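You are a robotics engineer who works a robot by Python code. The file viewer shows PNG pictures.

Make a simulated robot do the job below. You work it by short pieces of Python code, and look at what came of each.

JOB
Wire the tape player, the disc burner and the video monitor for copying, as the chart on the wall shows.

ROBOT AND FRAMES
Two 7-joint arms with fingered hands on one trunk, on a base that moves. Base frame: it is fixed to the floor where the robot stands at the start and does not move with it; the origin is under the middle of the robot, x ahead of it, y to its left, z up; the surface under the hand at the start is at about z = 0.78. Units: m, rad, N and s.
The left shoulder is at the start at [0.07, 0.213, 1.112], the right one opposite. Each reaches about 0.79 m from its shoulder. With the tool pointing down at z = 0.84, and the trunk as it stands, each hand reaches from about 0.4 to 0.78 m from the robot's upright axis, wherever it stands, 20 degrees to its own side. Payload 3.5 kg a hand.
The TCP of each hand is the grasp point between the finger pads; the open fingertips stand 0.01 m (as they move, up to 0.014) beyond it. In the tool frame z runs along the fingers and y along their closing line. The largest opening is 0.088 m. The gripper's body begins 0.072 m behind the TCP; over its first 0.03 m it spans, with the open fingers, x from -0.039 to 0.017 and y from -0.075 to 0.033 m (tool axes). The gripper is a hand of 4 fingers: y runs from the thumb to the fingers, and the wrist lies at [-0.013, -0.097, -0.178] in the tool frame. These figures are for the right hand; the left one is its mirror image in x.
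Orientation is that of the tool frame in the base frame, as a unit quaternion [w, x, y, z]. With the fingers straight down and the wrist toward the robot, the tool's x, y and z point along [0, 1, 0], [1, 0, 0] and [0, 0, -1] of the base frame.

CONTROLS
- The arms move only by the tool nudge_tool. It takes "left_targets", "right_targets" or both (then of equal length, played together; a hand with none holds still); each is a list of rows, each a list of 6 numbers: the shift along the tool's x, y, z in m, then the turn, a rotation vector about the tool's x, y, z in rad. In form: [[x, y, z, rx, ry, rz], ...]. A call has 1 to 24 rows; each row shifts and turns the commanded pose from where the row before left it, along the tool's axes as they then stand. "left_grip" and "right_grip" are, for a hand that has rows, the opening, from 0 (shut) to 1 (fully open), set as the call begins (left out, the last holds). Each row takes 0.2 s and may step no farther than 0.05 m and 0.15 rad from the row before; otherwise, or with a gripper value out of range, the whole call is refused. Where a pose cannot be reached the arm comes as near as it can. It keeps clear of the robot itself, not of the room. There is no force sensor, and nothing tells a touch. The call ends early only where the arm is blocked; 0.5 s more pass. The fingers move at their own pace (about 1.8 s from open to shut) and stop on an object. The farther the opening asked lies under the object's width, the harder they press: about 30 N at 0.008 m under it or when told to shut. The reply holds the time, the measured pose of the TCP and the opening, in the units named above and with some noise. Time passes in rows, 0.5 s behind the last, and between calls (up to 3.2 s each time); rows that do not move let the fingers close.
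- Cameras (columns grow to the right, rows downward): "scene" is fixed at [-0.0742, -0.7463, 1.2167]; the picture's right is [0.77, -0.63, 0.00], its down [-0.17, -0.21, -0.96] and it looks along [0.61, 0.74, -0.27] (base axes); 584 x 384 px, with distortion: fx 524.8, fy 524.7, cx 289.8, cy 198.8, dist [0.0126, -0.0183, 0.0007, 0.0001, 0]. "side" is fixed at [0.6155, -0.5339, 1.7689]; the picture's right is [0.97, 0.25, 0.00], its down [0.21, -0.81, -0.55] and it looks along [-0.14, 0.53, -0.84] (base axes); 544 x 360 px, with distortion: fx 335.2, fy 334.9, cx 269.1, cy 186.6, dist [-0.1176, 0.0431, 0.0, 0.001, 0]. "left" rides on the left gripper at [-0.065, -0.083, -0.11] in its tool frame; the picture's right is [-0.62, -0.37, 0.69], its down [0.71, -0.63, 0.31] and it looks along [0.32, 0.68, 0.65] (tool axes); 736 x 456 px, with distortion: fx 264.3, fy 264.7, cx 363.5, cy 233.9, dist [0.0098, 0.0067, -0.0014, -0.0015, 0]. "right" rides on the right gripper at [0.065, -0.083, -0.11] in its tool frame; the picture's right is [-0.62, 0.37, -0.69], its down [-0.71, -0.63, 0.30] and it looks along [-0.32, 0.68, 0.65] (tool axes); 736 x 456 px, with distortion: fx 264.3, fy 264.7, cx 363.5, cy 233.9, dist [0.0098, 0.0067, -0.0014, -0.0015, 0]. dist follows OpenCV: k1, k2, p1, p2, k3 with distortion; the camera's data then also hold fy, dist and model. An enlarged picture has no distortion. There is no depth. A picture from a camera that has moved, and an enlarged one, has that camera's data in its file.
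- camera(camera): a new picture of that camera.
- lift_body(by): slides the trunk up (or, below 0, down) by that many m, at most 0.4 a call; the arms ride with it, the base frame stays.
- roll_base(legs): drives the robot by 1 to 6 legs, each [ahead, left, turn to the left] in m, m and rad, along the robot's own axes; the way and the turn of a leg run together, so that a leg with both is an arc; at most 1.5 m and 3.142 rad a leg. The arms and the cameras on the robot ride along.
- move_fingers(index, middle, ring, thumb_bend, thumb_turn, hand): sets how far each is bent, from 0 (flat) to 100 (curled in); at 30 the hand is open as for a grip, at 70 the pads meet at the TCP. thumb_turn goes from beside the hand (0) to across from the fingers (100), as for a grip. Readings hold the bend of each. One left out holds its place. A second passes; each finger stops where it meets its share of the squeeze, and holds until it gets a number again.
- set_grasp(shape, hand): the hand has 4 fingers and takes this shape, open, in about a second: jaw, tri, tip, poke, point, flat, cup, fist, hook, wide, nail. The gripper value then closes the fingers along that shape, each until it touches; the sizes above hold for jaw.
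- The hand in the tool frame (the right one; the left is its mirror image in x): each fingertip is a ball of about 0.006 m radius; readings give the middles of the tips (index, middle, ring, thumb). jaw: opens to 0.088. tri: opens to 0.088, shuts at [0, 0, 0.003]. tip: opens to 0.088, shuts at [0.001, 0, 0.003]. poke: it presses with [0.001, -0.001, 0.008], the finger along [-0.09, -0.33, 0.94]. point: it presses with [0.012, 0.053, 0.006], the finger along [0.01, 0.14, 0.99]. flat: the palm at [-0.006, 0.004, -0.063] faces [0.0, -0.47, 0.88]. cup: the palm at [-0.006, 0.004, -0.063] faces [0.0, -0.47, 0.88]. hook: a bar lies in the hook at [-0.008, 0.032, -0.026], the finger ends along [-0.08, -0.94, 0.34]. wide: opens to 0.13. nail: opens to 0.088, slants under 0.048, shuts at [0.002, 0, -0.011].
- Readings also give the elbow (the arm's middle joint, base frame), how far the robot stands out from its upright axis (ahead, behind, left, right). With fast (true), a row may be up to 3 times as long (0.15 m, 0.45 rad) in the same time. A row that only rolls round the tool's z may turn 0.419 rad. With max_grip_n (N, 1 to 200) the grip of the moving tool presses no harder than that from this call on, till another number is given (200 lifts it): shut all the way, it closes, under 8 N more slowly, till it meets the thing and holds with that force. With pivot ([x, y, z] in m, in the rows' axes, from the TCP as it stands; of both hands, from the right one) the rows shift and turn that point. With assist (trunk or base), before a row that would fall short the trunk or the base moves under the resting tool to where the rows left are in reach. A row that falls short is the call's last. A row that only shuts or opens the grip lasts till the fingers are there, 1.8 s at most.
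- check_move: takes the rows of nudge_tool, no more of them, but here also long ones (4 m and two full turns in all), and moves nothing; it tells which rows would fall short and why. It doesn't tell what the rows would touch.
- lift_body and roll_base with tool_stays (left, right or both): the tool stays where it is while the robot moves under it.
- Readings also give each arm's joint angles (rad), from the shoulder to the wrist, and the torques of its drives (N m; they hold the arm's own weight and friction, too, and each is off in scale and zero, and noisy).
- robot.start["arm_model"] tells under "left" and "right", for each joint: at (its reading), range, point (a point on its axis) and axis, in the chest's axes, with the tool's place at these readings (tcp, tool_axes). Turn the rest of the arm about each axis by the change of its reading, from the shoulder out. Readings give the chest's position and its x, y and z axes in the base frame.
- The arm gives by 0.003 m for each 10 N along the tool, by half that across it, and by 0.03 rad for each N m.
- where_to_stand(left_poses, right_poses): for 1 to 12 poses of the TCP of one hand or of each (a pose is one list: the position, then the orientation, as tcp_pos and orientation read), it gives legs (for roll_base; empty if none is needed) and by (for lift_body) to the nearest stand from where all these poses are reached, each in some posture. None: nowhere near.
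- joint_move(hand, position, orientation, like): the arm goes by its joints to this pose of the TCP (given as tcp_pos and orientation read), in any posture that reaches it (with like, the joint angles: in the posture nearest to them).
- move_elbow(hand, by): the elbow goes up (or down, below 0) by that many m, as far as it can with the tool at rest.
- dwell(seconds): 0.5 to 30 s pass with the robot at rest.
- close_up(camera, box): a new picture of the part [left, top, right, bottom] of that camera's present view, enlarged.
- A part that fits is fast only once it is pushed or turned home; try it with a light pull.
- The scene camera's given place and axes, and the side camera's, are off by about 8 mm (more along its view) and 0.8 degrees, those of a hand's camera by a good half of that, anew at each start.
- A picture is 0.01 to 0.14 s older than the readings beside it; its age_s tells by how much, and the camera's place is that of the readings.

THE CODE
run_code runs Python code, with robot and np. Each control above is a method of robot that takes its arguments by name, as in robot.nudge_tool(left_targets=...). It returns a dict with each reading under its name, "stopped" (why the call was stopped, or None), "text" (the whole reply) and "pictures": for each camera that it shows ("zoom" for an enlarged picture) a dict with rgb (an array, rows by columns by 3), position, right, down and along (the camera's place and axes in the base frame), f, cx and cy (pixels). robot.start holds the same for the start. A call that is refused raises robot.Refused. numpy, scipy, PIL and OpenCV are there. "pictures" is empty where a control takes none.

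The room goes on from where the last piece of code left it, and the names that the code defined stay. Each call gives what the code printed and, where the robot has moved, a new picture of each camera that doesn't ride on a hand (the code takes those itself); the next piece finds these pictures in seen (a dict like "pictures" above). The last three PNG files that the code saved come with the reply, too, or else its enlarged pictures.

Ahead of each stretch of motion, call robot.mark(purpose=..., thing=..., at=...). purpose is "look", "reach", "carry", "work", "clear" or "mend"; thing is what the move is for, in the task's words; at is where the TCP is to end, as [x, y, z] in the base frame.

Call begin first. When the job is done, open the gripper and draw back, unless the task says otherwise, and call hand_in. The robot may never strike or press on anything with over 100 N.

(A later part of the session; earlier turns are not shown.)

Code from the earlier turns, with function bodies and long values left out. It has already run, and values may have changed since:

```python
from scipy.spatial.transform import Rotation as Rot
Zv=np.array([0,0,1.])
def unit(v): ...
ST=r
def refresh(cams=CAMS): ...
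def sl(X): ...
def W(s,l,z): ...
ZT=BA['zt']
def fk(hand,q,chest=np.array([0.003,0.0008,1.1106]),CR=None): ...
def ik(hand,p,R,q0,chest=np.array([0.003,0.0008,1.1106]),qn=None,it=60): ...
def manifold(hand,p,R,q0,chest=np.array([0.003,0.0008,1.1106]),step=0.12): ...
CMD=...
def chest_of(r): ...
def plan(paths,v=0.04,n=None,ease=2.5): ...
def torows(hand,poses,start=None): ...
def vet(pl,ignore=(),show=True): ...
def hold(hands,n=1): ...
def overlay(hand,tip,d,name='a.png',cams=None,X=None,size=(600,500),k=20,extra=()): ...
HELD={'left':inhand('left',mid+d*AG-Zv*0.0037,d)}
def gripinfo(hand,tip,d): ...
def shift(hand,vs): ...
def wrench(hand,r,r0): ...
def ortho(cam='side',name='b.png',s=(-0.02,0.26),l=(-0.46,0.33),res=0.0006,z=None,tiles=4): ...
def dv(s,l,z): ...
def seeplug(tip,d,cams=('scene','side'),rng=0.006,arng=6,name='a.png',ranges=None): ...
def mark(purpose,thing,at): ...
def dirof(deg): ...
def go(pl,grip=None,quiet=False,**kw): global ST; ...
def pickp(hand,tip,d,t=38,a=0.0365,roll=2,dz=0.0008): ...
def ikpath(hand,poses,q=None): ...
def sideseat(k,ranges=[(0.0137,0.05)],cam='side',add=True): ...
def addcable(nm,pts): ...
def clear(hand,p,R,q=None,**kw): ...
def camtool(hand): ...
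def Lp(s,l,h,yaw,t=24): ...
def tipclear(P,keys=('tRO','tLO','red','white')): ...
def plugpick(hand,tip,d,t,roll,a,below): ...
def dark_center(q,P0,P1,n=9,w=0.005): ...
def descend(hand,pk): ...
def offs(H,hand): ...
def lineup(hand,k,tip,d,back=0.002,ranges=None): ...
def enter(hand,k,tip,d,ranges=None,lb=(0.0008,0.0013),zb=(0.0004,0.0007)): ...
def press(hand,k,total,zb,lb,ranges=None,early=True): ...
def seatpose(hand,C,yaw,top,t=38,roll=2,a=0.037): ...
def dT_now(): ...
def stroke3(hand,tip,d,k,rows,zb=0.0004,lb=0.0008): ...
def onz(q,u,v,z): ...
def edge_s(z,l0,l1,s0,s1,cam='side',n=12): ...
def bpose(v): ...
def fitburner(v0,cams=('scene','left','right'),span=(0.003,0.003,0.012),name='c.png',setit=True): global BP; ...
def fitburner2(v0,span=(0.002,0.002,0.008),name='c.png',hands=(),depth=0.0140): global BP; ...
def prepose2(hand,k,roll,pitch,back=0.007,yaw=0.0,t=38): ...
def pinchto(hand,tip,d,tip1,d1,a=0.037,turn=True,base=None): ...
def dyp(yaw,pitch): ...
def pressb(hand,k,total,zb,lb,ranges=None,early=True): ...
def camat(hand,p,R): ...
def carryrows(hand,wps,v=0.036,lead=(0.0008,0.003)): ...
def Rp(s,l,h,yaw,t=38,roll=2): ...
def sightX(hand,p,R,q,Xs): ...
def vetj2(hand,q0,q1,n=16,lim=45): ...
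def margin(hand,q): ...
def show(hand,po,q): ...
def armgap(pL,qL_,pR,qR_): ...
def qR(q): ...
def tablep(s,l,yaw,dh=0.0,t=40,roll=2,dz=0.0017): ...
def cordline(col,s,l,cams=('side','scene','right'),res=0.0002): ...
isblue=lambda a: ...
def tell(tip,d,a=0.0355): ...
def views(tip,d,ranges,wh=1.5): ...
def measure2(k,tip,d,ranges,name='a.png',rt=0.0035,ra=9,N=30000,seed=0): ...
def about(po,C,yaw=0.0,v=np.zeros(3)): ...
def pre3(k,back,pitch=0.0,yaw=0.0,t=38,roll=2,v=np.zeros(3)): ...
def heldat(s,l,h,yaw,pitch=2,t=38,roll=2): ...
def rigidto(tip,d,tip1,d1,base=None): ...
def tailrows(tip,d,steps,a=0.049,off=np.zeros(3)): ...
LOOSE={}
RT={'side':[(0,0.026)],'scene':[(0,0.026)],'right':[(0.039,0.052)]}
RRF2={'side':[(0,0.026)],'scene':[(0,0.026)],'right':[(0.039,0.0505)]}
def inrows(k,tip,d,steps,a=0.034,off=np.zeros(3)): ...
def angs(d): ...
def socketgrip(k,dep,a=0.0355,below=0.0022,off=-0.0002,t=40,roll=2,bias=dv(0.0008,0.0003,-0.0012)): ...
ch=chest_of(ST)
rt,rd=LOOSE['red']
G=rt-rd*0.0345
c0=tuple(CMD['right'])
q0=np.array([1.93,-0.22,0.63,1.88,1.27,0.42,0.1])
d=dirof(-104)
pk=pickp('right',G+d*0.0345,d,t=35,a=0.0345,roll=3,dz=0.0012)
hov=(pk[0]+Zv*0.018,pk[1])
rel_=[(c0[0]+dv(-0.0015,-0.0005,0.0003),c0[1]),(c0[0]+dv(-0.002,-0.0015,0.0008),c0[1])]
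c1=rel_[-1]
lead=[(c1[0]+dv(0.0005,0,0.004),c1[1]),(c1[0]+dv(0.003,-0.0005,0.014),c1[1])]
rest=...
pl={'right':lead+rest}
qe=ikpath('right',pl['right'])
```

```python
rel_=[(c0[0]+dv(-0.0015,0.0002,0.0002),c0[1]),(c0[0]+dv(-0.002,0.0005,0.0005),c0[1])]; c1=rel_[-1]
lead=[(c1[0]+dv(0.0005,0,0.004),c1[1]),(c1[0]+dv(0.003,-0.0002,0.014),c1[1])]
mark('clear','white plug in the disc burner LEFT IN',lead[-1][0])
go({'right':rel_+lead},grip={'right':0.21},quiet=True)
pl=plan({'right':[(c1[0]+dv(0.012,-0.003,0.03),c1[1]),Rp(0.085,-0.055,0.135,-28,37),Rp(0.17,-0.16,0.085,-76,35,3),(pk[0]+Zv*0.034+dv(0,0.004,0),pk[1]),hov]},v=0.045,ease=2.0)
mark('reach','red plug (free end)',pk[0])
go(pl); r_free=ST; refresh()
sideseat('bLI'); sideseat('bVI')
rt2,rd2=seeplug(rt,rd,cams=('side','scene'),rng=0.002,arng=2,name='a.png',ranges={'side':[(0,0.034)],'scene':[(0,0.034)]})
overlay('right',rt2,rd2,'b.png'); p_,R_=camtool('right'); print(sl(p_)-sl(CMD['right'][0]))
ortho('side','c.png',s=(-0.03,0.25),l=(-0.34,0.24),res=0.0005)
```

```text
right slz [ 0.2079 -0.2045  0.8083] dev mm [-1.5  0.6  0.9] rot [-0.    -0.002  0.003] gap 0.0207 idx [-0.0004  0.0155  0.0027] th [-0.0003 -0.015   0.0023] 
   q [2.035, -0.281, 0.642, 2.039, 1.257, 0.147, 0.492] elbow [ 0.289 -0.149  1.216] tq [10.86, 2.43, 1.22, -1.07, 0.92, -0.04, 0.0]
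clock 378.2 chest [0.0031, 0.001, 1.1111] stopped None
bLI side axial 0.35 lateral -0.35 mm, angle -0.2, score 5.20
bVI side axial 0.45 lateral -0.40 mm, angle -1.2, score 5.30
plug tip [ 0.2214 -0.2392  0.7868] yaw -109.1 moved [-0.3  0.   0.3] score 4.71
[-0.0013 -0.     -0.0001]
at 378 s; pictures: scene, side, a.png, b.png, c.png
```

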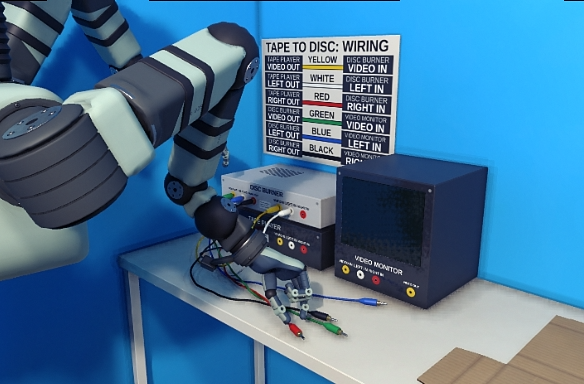

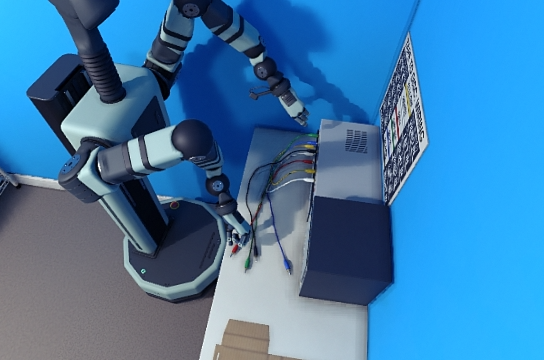

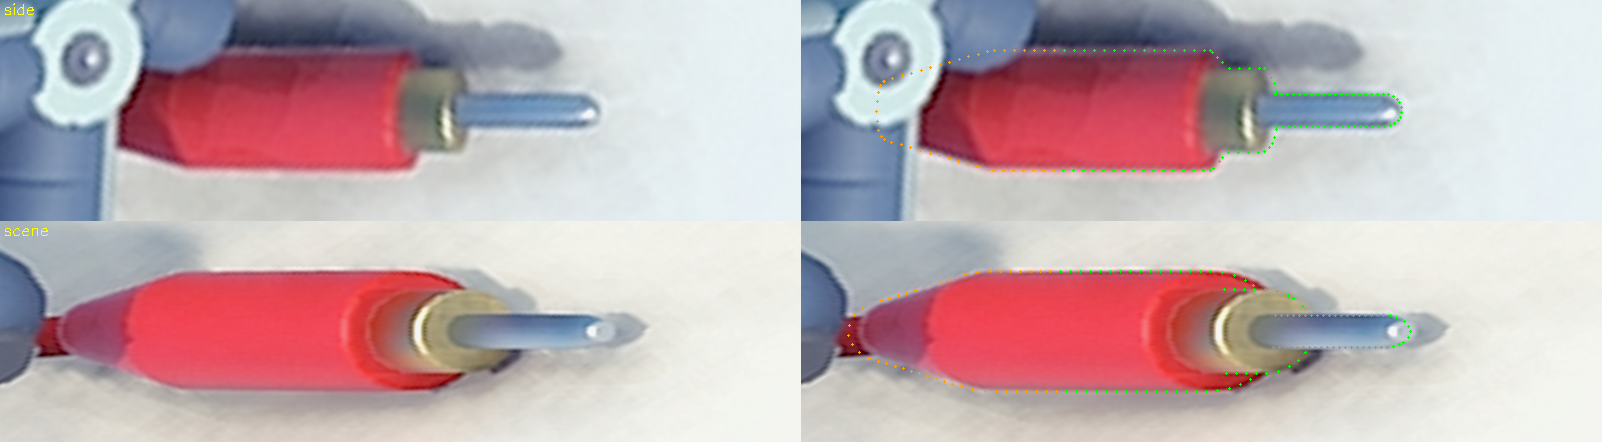

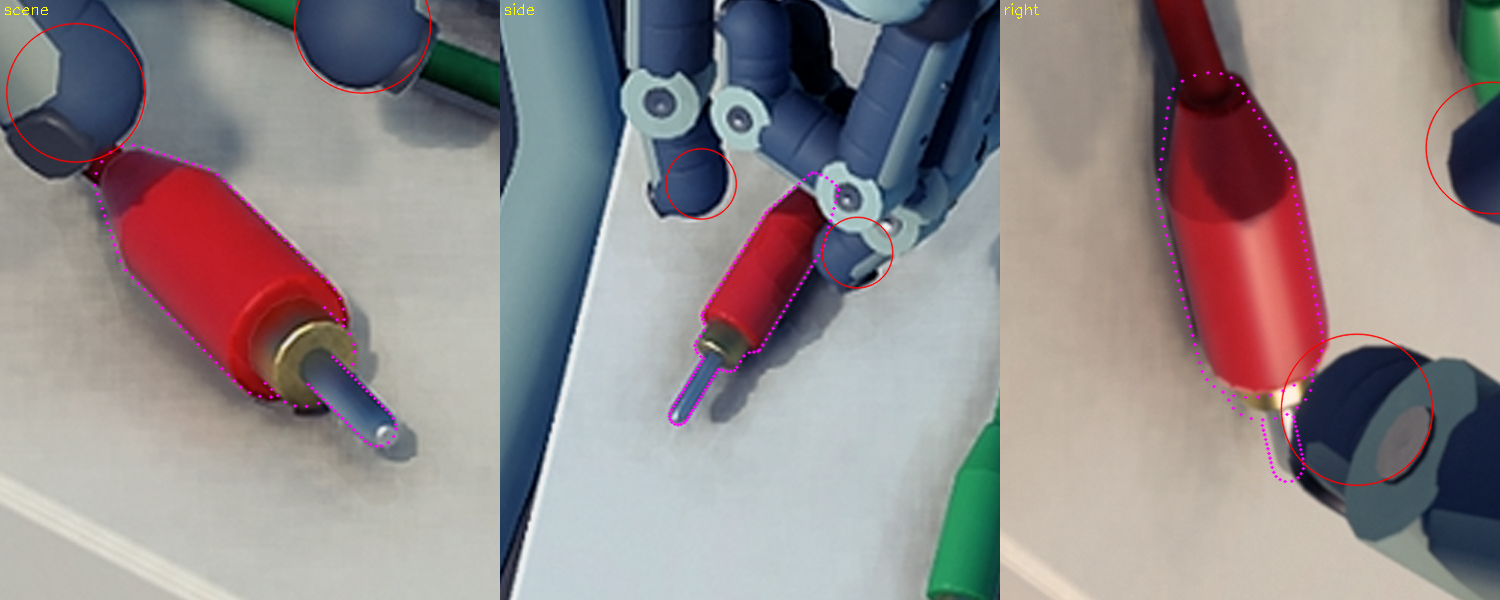

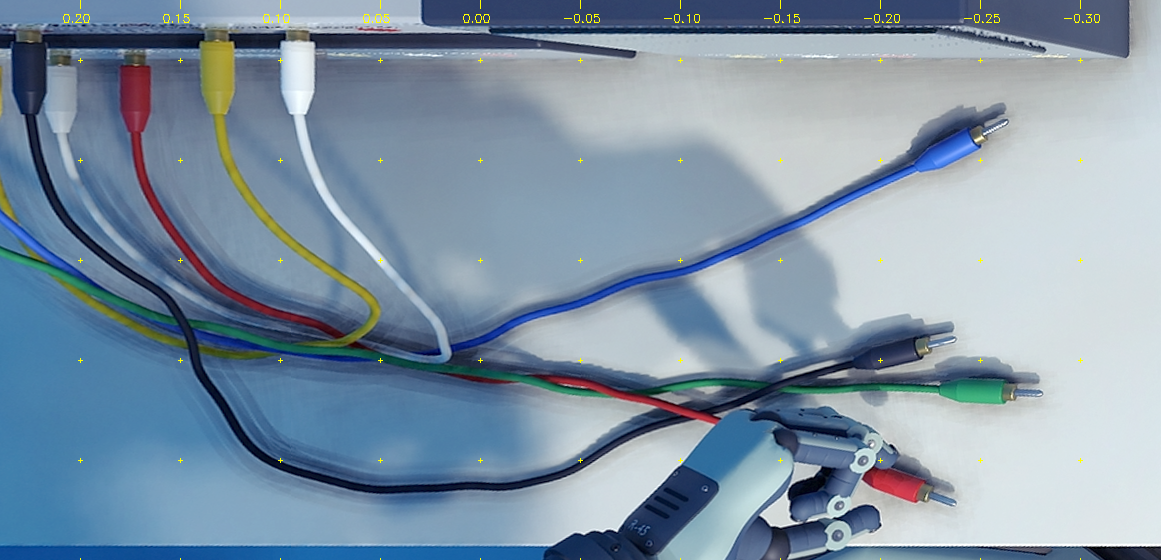

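```python
pk=(pk[0]+dv(0.0009,0.0,-0.0008),pk[1])
go(descend('right',pk),quiet=True)
go(hold(['right'],1),grip={'right':0.0},max_grip_n=6)
print(wrench('right',ST,r_free))
refresh()
rt2,rd2=seeplug(rt,rd,cams=('side','scene','right'),rng=0.003,arng=6,name='a.png',ranges=RT)
H=gripinfo('right',rt2,rd2); print(offs(H,'right')); p_,R_=camtool('right'); print(sl(p_)-sl(CMD['right'][0]))
bt,bd=LOOSE['black']=seeplug(*LOOSE['black'],cams=('side','scene'),rng=0.002,arng=3,name='b.png')
```

```text
right slz [ 0.2101 -0.2044  0.7908] dev mm [-0.2  0.7  2.2] rot [-0.008 -0.006  0.002] gap 0.0027 idx [-0.0004  0.0104  0.0048] th [ 0.0006 -0.0102  0.0024] 
   q [1.976, -0.307, 0.606, 2.002, 1.253, 0.176, 0.513] elbow [ 0.284 -0.143  1.199] tq [9.02, 1.55, 2.02, 0.15, -0.35, -0.32, 0.0]
clock 380.7 chest [0.0034, 0.0015, 1.1119] stopped None
[-2.3 -1.4  4.4]
plug tip [ 0.2204 -0.2394  0.7868] yaw -108.3 moved [-0.4  0.6  1.1] score 3.78
in hand [-27.478   -2.6511  23.307 ] [-0.8125 -0.0781  0.5777]
   index a 33.7 up -0.6 lat 10.5 r 10.5
   thumb a 34.3 up 0.8 lat -10.3 r 10.3
3.061601216702698
[-0.0011 -0.0001  0.0013]
plug tip [ 0.1406 -0.2392  0.7868] yaw -81.0 moved [ 0.1  0.4 -2.5] score 3.46
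at 381 s; pictures: scene, side, a.png, b.png
```

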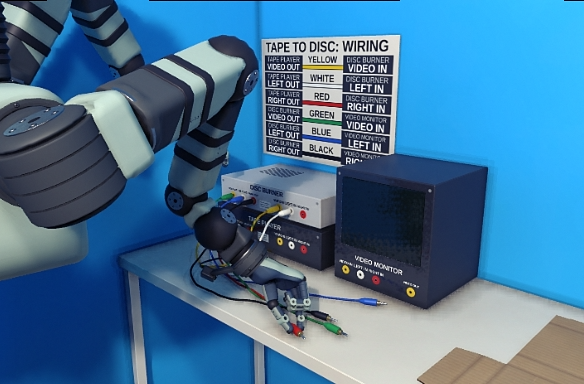

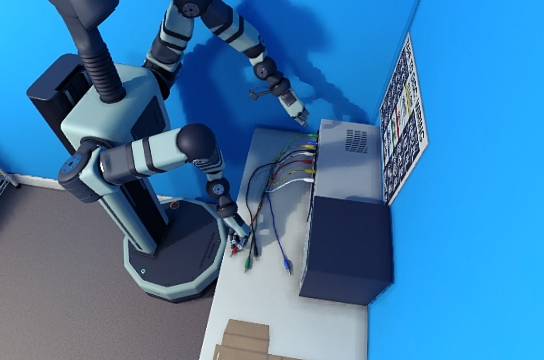

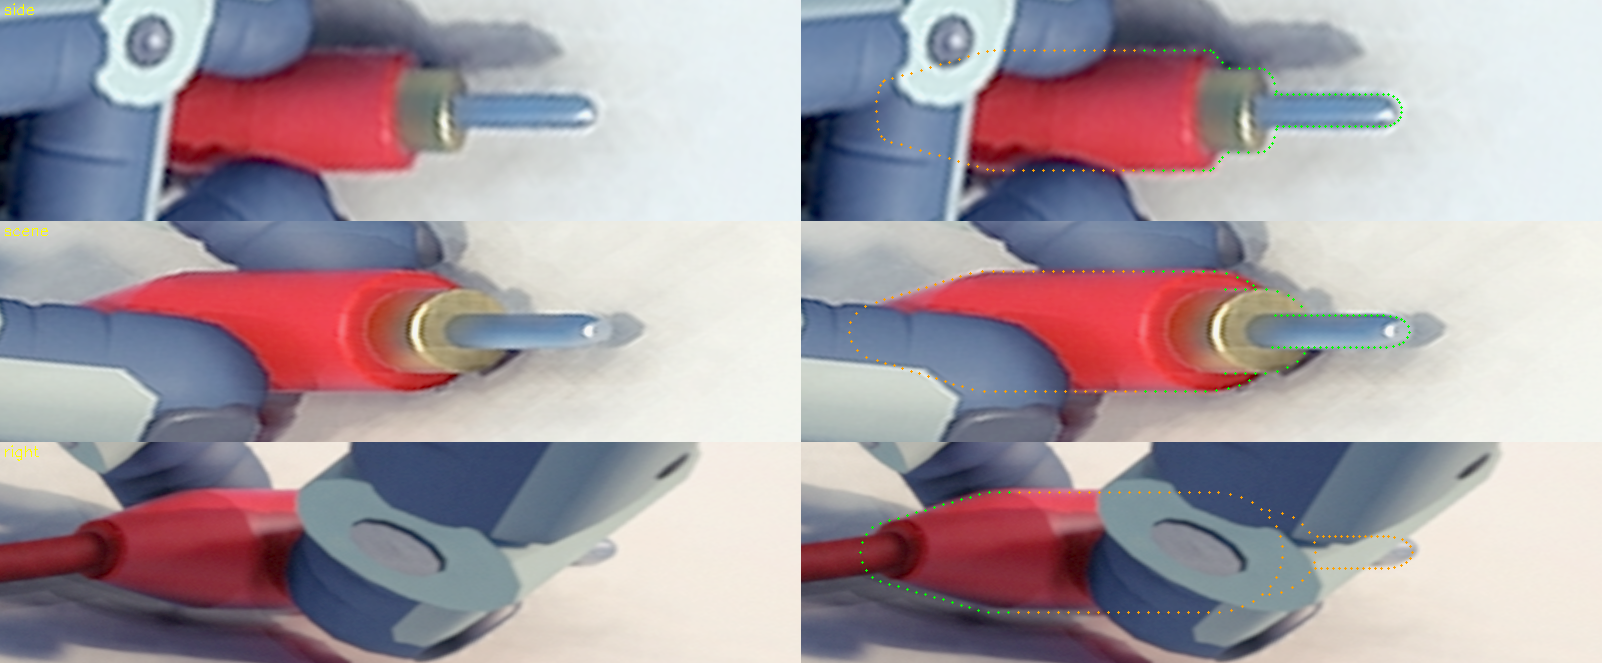

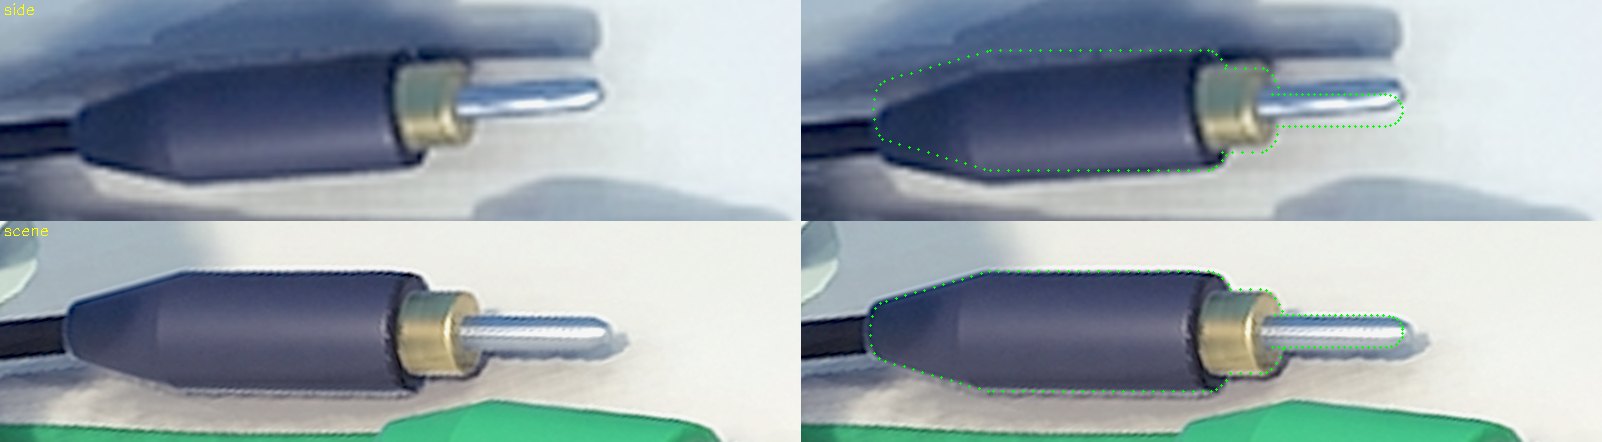

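```python
HELD['right']=H
bt,bd=measure2(None,W(0.139,-0.239,ZT+0.005),dyp(-77,-2),{'side':[(0,0.051)],'scene':[(0,0.051)]},name='c.png',N=8000,rt=0.002,ra=4)
C=rt2-rd2*0.034; c0=tuple(CMD['right'])
def tiltabout(po,C,d,deg,roll=0.0):
    Rd=(Rot.from_rotvec(unit(np.cross(d,Zv))*np.radians(deg))*Rot.from_rotvec(-d*np.radians(roll))).as_matrix(); return (C+Rd@(po[0]-C),Rd@po[1])
pl={'right':[about(tiltabout(c0,C,rd2,5.5*f,-1*f),C,9*f,dv(-0.021,-0.0005,0)*f+Zv*0.0004*f) for f in (0.15,0.5,0.85,1)]}
vet(pl); Re=pl['right'][-1][1]; print(np.degrees(np.arcsin(Re[2,0]*-1)),Re[2,1],c0[1][2,1])
```

```text
fit [('side', 346, 350, 0.2), ('scene', 343, 354, 0.1)] sd [0.03 0.04 0.04 0.05 0.06]
tip [ 0.1387 -0.2389  0.0045] yaw -75.5 pitch -3.9 pinch [ 0.1475 -0.2046  0.0069]
right 4 rows; ikerr 0.0001 q [ 1.95 -0.36  0.55  1.95  1.24  0.25  0.37] {'table': (0, 0, 0)} | ['every row is in reach']
40.52117489223743 -0.04196420314786805 -0.05233595624294382
at 381 s; pictures: scene, side, c.png
```

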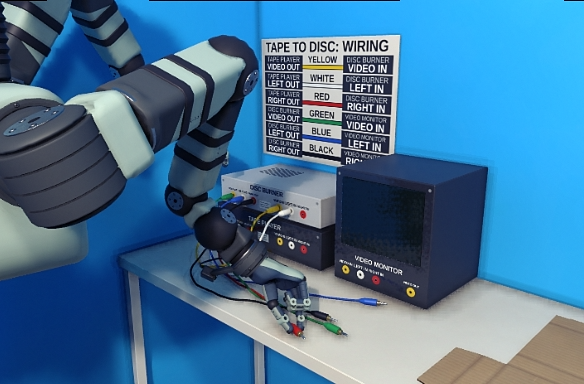

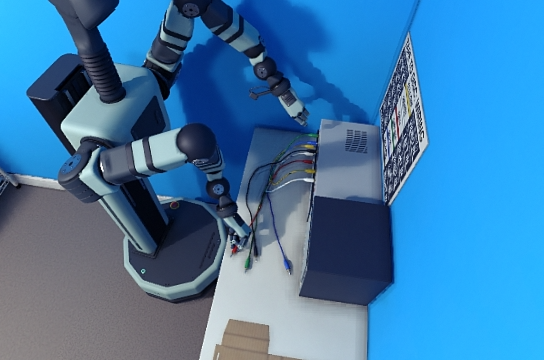

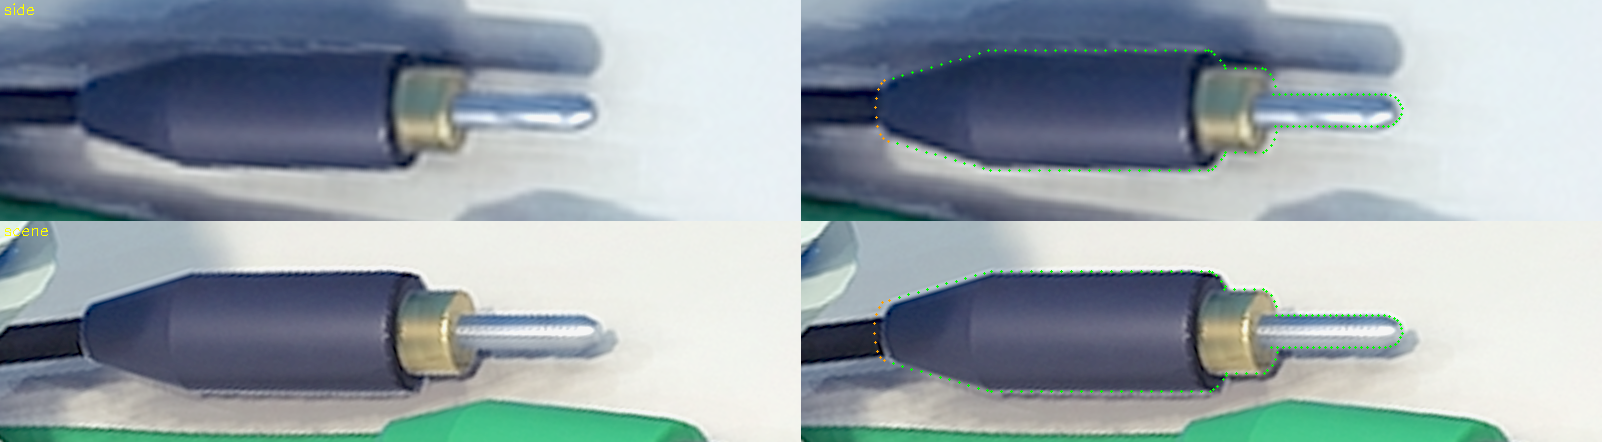

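```python
pl={'right':[about(tiltabout(c0,C,rd2,5*f,-1*f),C,10*f,dv(-0.0215,-0.0005,0)*f+Zv*0.0003*f) for f in (0.15,0.5,0.85,1)]}
mark('carry','red plug, onto the black plug to deepen the grip',bt-bd*0.034+Zv*0.015)
go(pl,grip={'right':0.0},max_grip_n=3.4); print(wrench('right',ST,r_free)); refresh()
p_,R_=camtool('right'); dd=R_@H[1]; dd[2]=0
rt2,rd2=seeplug(p_+R_@H[0],unit(dd),cams=('side','scene','right'),rng=0.005,arng=12,name='a.png',ranges=RT)
H=gripinfo('right',rt2,rd2); print(offs(H,'right'))
```

```text
right slz [ 0.1888 -0.2055  0.791 ] dev mm [-0.3  0.1  2.3] rot [-0.008  0.003  0.002] gap 0.0 idx [0.0007 0.0083 0.0045] th [-0.0004 -0.0117  0.0031] 
   q [1.95, -0.349, 0.562, 1.963, 1.258, 0.267, 0.365] elbow [ 0.285 -0.133  1.191] tq [10.3, 1.22, 1.01, -1.42, 0.34, 0.37, 0.08]
clock 381.9 chest [0.003, 0.0004, 1.1131] stopped None
[2.7 0.  4.2]
plug tip [ 0.1933 -0.2422  0.7868] yaw -92.7 moved [ 0.6 -2.1  5.7] score 3.67
in hand [-26.0179  -2.0804  25.7978] [-0.7616  0.0251  0.6475]
   index a 33.9 up -1.1 lat 11.2 r 11.3
   thumb a 34.4 up 0.7 lat -8.8 r 8.8
2.8009375022647367
at 382 s; pictures: scene, side, a.png
```

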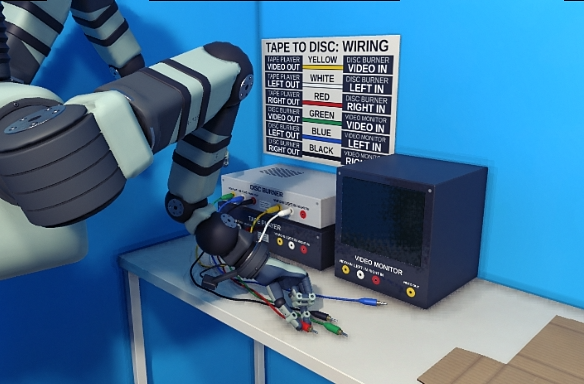

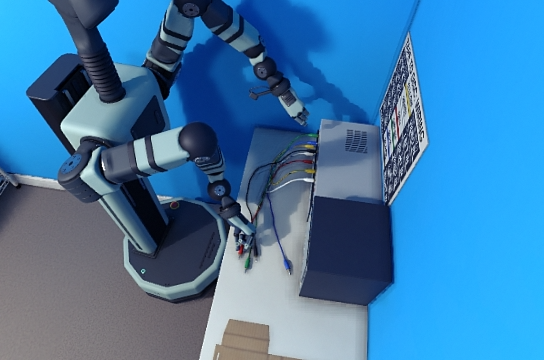

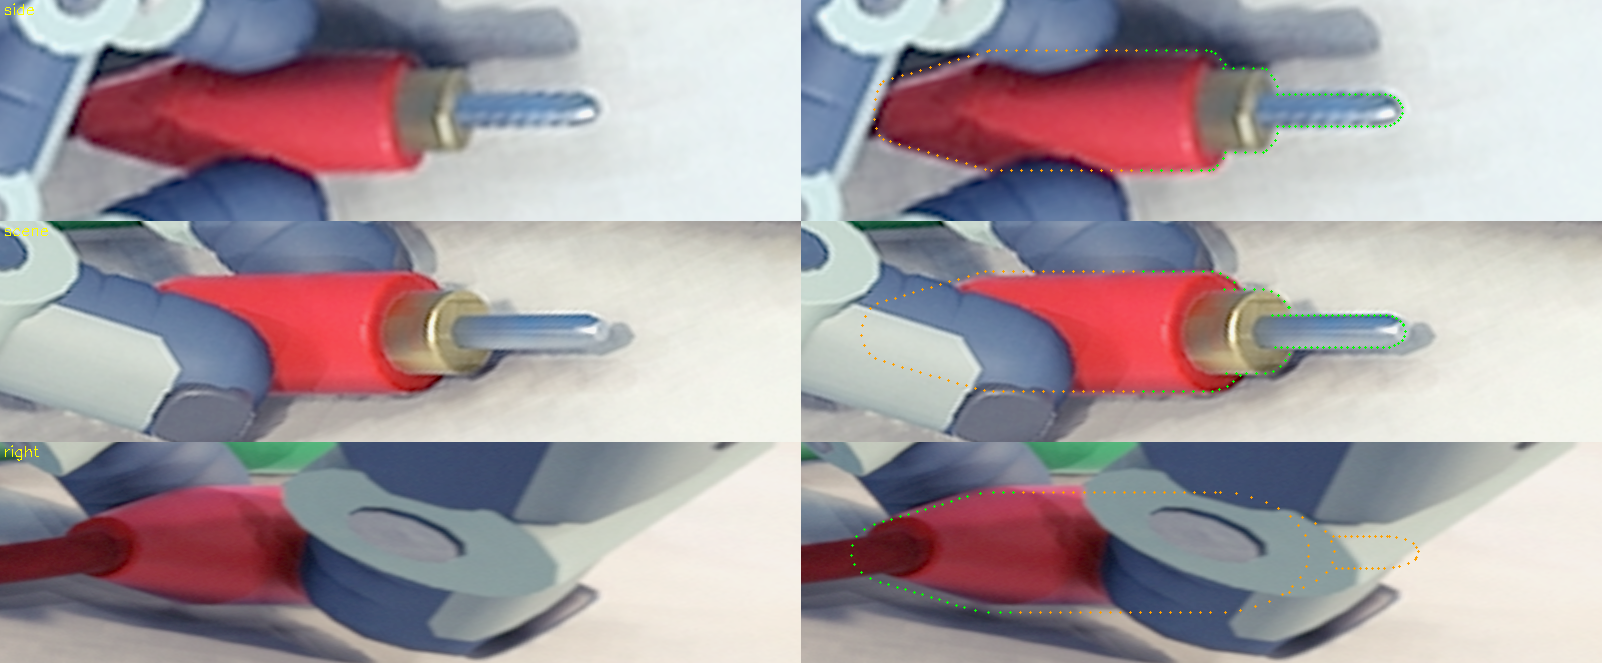

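```python
C=rt2-rd2*0.034; c0=tuple(CMD['right']); po=tiltabout(c0,C,rd2,0,-3.0); print(c0[1][2,1],po[1][2,1])
if po[1][2,1]<c0[1][2,1]: po=tiltabout(c0,C,rd2,0,3.0)
po=(po[0]+dv(0.0015,0,0),po[1]); print(po[1][2,1])
go({'right':[po]},grip={'right':0.18},quiet=True); print(ST['right_fingertips'],wrench('right',ST,r_free))
go(hold(['right'],1),grip={'right':0.0},max_grip_n=5.5); print(wrench('right',ST,r_free)); refresh()
rt2,rd2=seeplug(rt2,rd2,cams=('side','scene','right'),rng=0.005,arng=12,name='a.png',ranges=RT)
H=gripinfo('right',rt2,rd2); print(offs(H,'right'))
```

```text
-0.04134143663938818 0.010989761655667717
0.010989761655667717
[[0.0013, 0.0089, 0.005], [-0.0074, -0.0034, -0.0458], [-0.0212, -0.0048, -0.052], [-0.0021, -0.0135, 0.0026]] [-0.5 -0.7  0.8]
right slz [ 0.191  -0.2045  0.7909] dev mm [0.3 1.1 2.1] rot [-0.003 -0.002 -0.002] gap 0.0048 idx [0.0013 0.0103 0.0038] th [-0.0005 -0.0096  0.0032] 
   q [1.932, -0.382, 0.552, 1.983, 1.295, 0.297, 0.461] elbow [ 0.286 -0.126  1.186] tq [9.57, 1.66, 1.05, -0.66, 0.5, 0.13, 0.08]
clock 383.8 chest [0.0023, 0.0009, 1.113] stopped None
[1.1 0.3 3.1]
plug tip [ 0.1948 -0.2427  0.7868] yaw -97.0 moved [ 0.6  0.5 -4.3] score 3.90
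in hand [-28.1139  -2.469   25.3739] [-0.7642 -0.0482  0.6432]
   index a 37.0 up -2.4 lat 11.0 r 11.3
   thumb a 35.0 up -0.8 lat -8.8 r 8.9
1.306213412483992
at 384 s; pictures: scene, side, a.png
```

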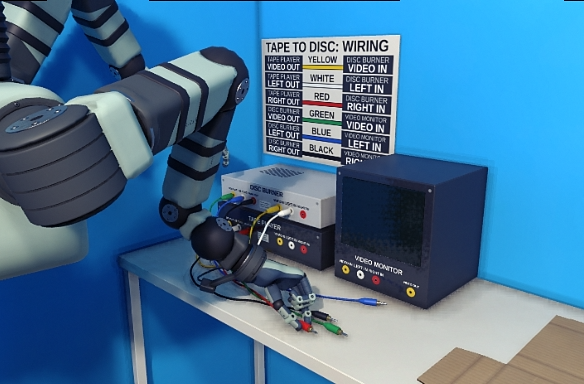

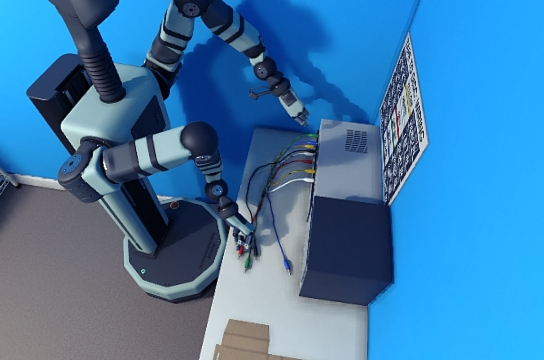

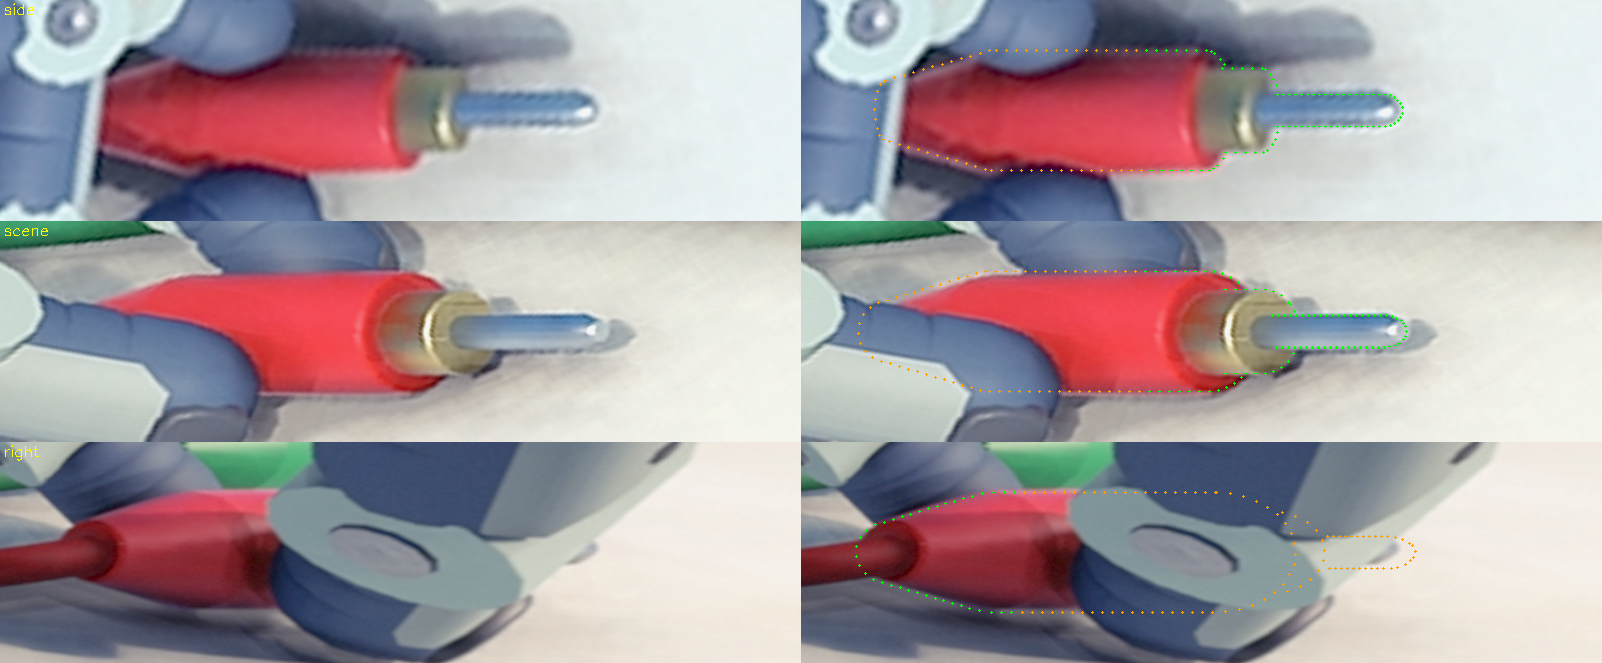

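```python
HELD['right']=H; c0=tuple(CMD['right']); C=rt2-rd2*0.0355; Cb=bt-bd*0.034; sh=(Cb-C)*[1,1,0]; print(sh)
pl={'right':[about(tiltabout(c0,C,rd2,0,-2.0*f),C,9*f,sh*f+Zv*z) for f,z in ((0,0.002),(0.03,0.009),(0.2,0.0155),(0.58,0.018),(0.9,0.0175),(1,0.017))]}
if pl['right'][-1][1][2,1]>c0[1][2,1]: pl={'right':[about(tiltabout(c0,C,rd2,0,2.0*f),C,9*f,sh*f+Zv*z) for f,z in ((0,0.002),(0.03,0.009),(0.2,0.0155),(0.58,0.018),(0.9,0.0175),(1,0.017))]}
go(pl); r_free=ST; refresh()
p_,R_=camtool('right')
rt2,rd2=measure2(None,p_+R_@H[0],R_@H[1],RRF2,name='b.png',N=14000,rt=0.003,ra=8)
H=gripinfo('right',rt2,rd2); print(offs(H,'right'),'black',sl(Cb)); overlay('right',bt,bd,'c.png')
```

```text
[0.0429 0.0062 0.    ]
right slz [ 0.1479 -0.2045  0.8074] dev mm [ 0.3 -0.3  1.6] rot [-0.004  0.004  0.001] gap 0.0075 idx [0.0011 0.0111 0.0037] th [-0.0005 -0.0096  0.0032] 
   q [1.99, -0.244, 0.574, 1.946, 1.201, 0.421, 0.136] elbow [ 0.283 -0.162  1.206] tq [12.59, 1.73, 1.76, -0.74, 0.91, 0.31, 0.1]
clock 385.6 chest [0.0026, 0.0007, 1.1131] stopped None
fit [('side', 217, 223, 0.16), ('scene', 227, 228, 0.1), ('right', 71, 71, 0.1)] sd [0.03 0.04 0.03 0.05 0.04]
tip [ 0.1452 -0.2425  0.0222] yaw -85.3 pitch -0.2 pinch [ 0.1481 -0.2071  0.0223]
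in hand [-27.5687  -0.2494  25.6196] [-0.7647 -0.0017  0.6444]
   index a 36.1 up -1.7 lat 11.3 r 11.4
   thumb a 35.1 up -0.3 lat -9.4 r 9.4
1.8250921976408485 black [ 0.1471 -0.206   0.7876]
at 386 s; pictures: scene, side, b.png, c.png
```

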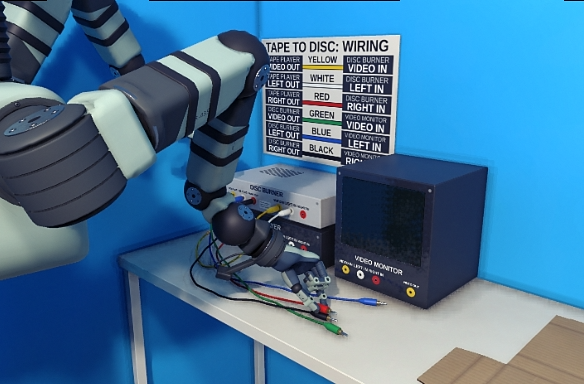

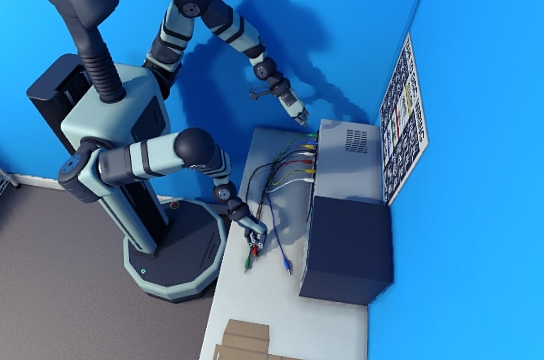

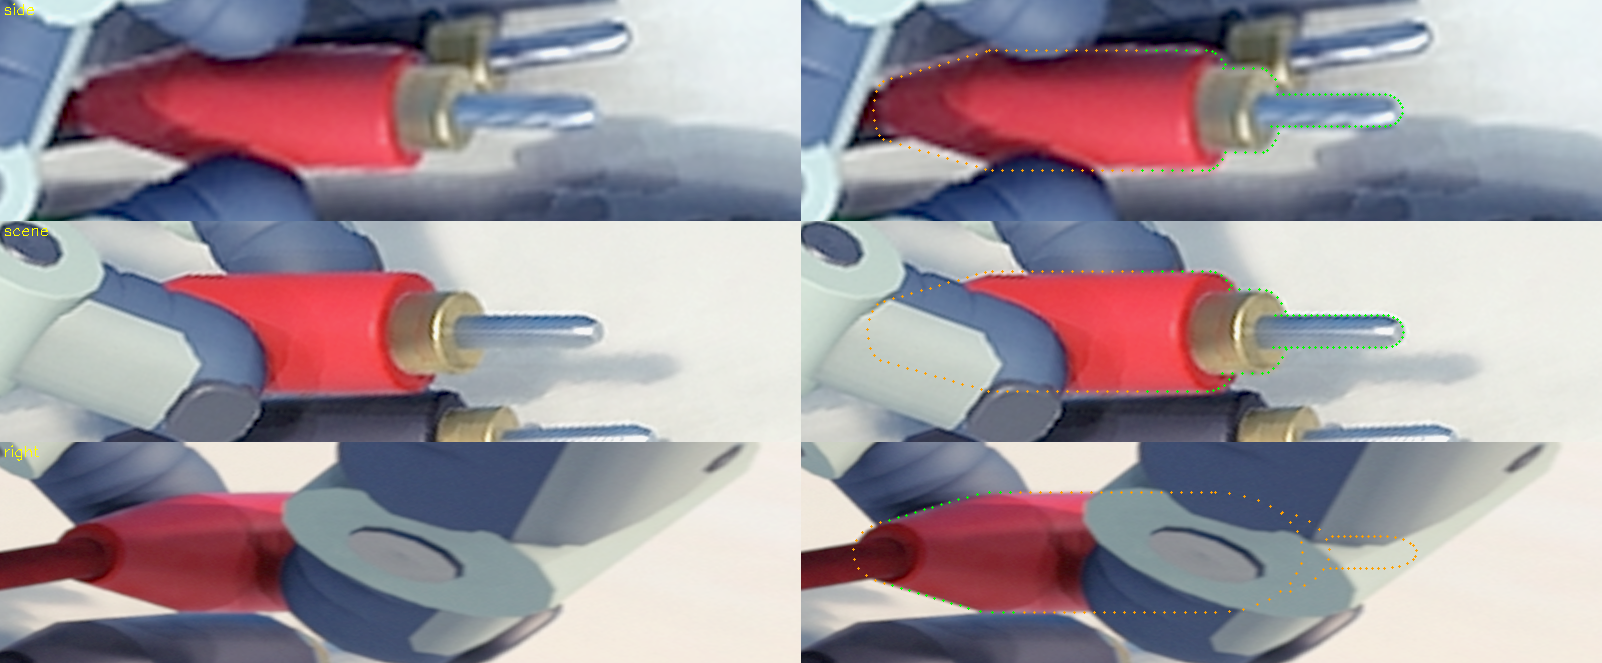

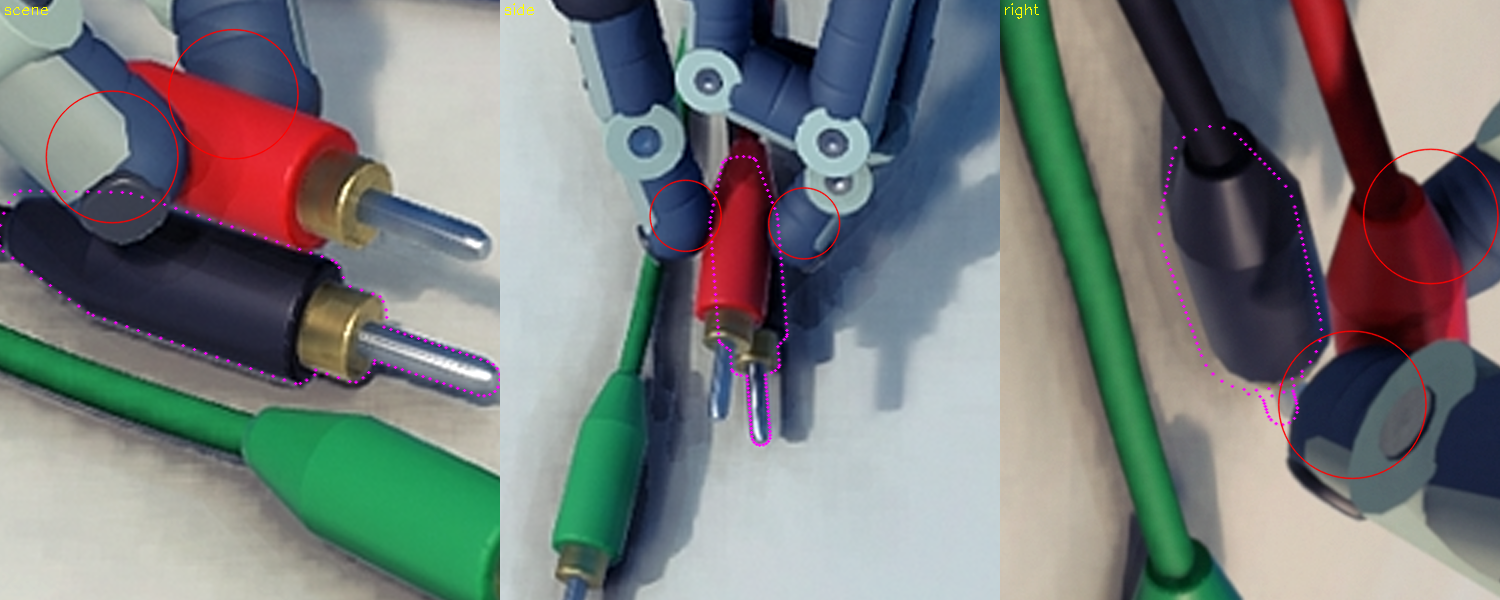

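```python
sx=dv(-0.0013,0,0)
go(shift('right',[-Zv*0.0015+sx*0.8,-Zv*0.004+sx,-Zv*0.006+sx,-Zv*0.0068+sx]),grip={'right':0.0},max_grip_n=3.2); print(wrench('right',ST,r_free))
refresh()
rt2,rd2=measure2(None,rt2-Zv*0.004+sx,rd2,RRF2,name='b.png',N=14000,rt=0.003,ra=8)
H=gripinfo('right',rt2,rd2); print(offs(H,'right'))
```

```text
right slz [ 0.1463 -0.2036  0.801 ] dev mm [-0.   0.5  2. ] rot [-0.001  0.001 -0.   ] gap 0.0075 idx [0.0011 0.0111 0.0037] th [-0.0011 -0.0097  0.0027] 
   q [1.97, -0.251, 0.565, 1.925, 1.197, 0.424, 0.134] elbow [ 0.281 -0.161  1.201] tq [11.32, 0.94, 1.18, -1.38, 0.47, 0.09, 0.02]
clock 386.5 chest [0.0022, 0.0008, 1.1132] stopped None
[1.5 1.6 4.6]
fit [('side', 218, 223, 0.19), ('scene', 223, 224, 0.15), ('right', 69, 69, 0.08)] sd [0.03 0.05 0.04 0.06 0.04]
tip [ 0.1441 -0.2415  0.0177] yaw -85.6 pitch -0.6 pinch [ 0.1468 -0.2061  0.018 ]
in hand [-28.1973  -0.8418  24.7428] [-0.76   -0.0073  0.6498]
   index a 36.0 up -3.0 lat 11.7 r 12.1
   thumb a 34.9 up -0.9 lat -9.1 r 9.2
0.48135671917947864
at 387 s; pictures: scene, side, b.png
```

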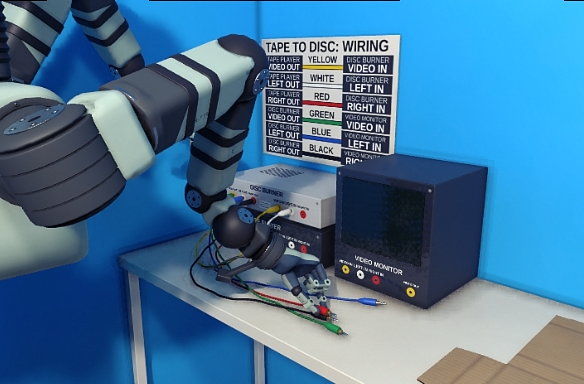

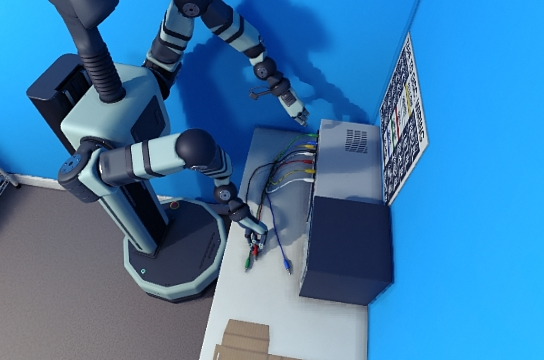

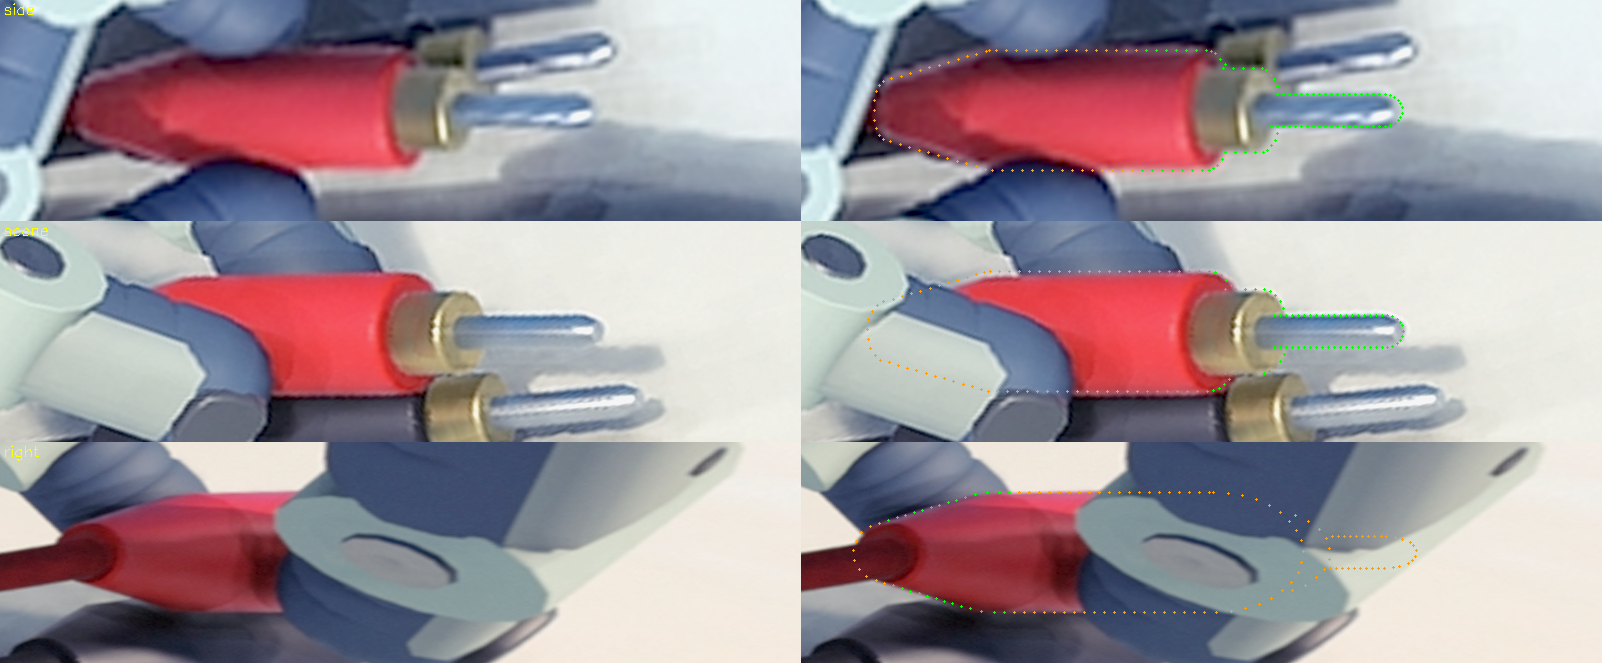

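```python
go(shift('right',[-Zv*0.0011])); print(wrench('right',ST,r_free))
refresh()
rt2,rd2=measure2(None,rt2,rd2,RRF2,name='b.png',N=6000,rt=0.002,ra=5)
H=gripinfo('right',rt2,rd2); print(offs(H,'right'))
```

```text
right slz [ 0.1459 -0.2035  0.8006] dev mm [-0.5  0.7  2.7] rot [-0.001  0.001 -0.   ] gap 0.0075 idx [0.0011 0.0111 0.0037] th [-0.0011 -0.0097  0.0027] 
   q [1.969, -0.253, 0.564, 1.922, 1.196, 0.424, 0.133] elbow [ 0.281 -0.161  1.201] tq [10.69, 1.21, 1.23, -1.31, 0.31, 0.13, 0.02]
clock 387.3 chest [0.0021, 0.0007, 1.1131] stopped None
[2.1 1.7 5.9]
fit [('side', 220, 223, 0.17), ('scene', 221, 224, 0.17), ('right', 69, 69, 0.08)] sd [0.03 0.05 0.04 0.05 0.04]
tip [ 0.1439 -0.2413  0.0177] yaw -85.5 pitch -0.6 pinch [ 0.1467 -0.2059  0.0181]
in hand [-28.3346  -0.9639  24.3589] [-0.7597 -0.0051  0.6503]
   index a 35.9 up -3.4 lat 11.9 r 12.4
   thumb a 34.7 up -1.3 lat -8.9 r 9.0
0.07907532789321742
at 387 s; pictures: scene, side, b.png
```

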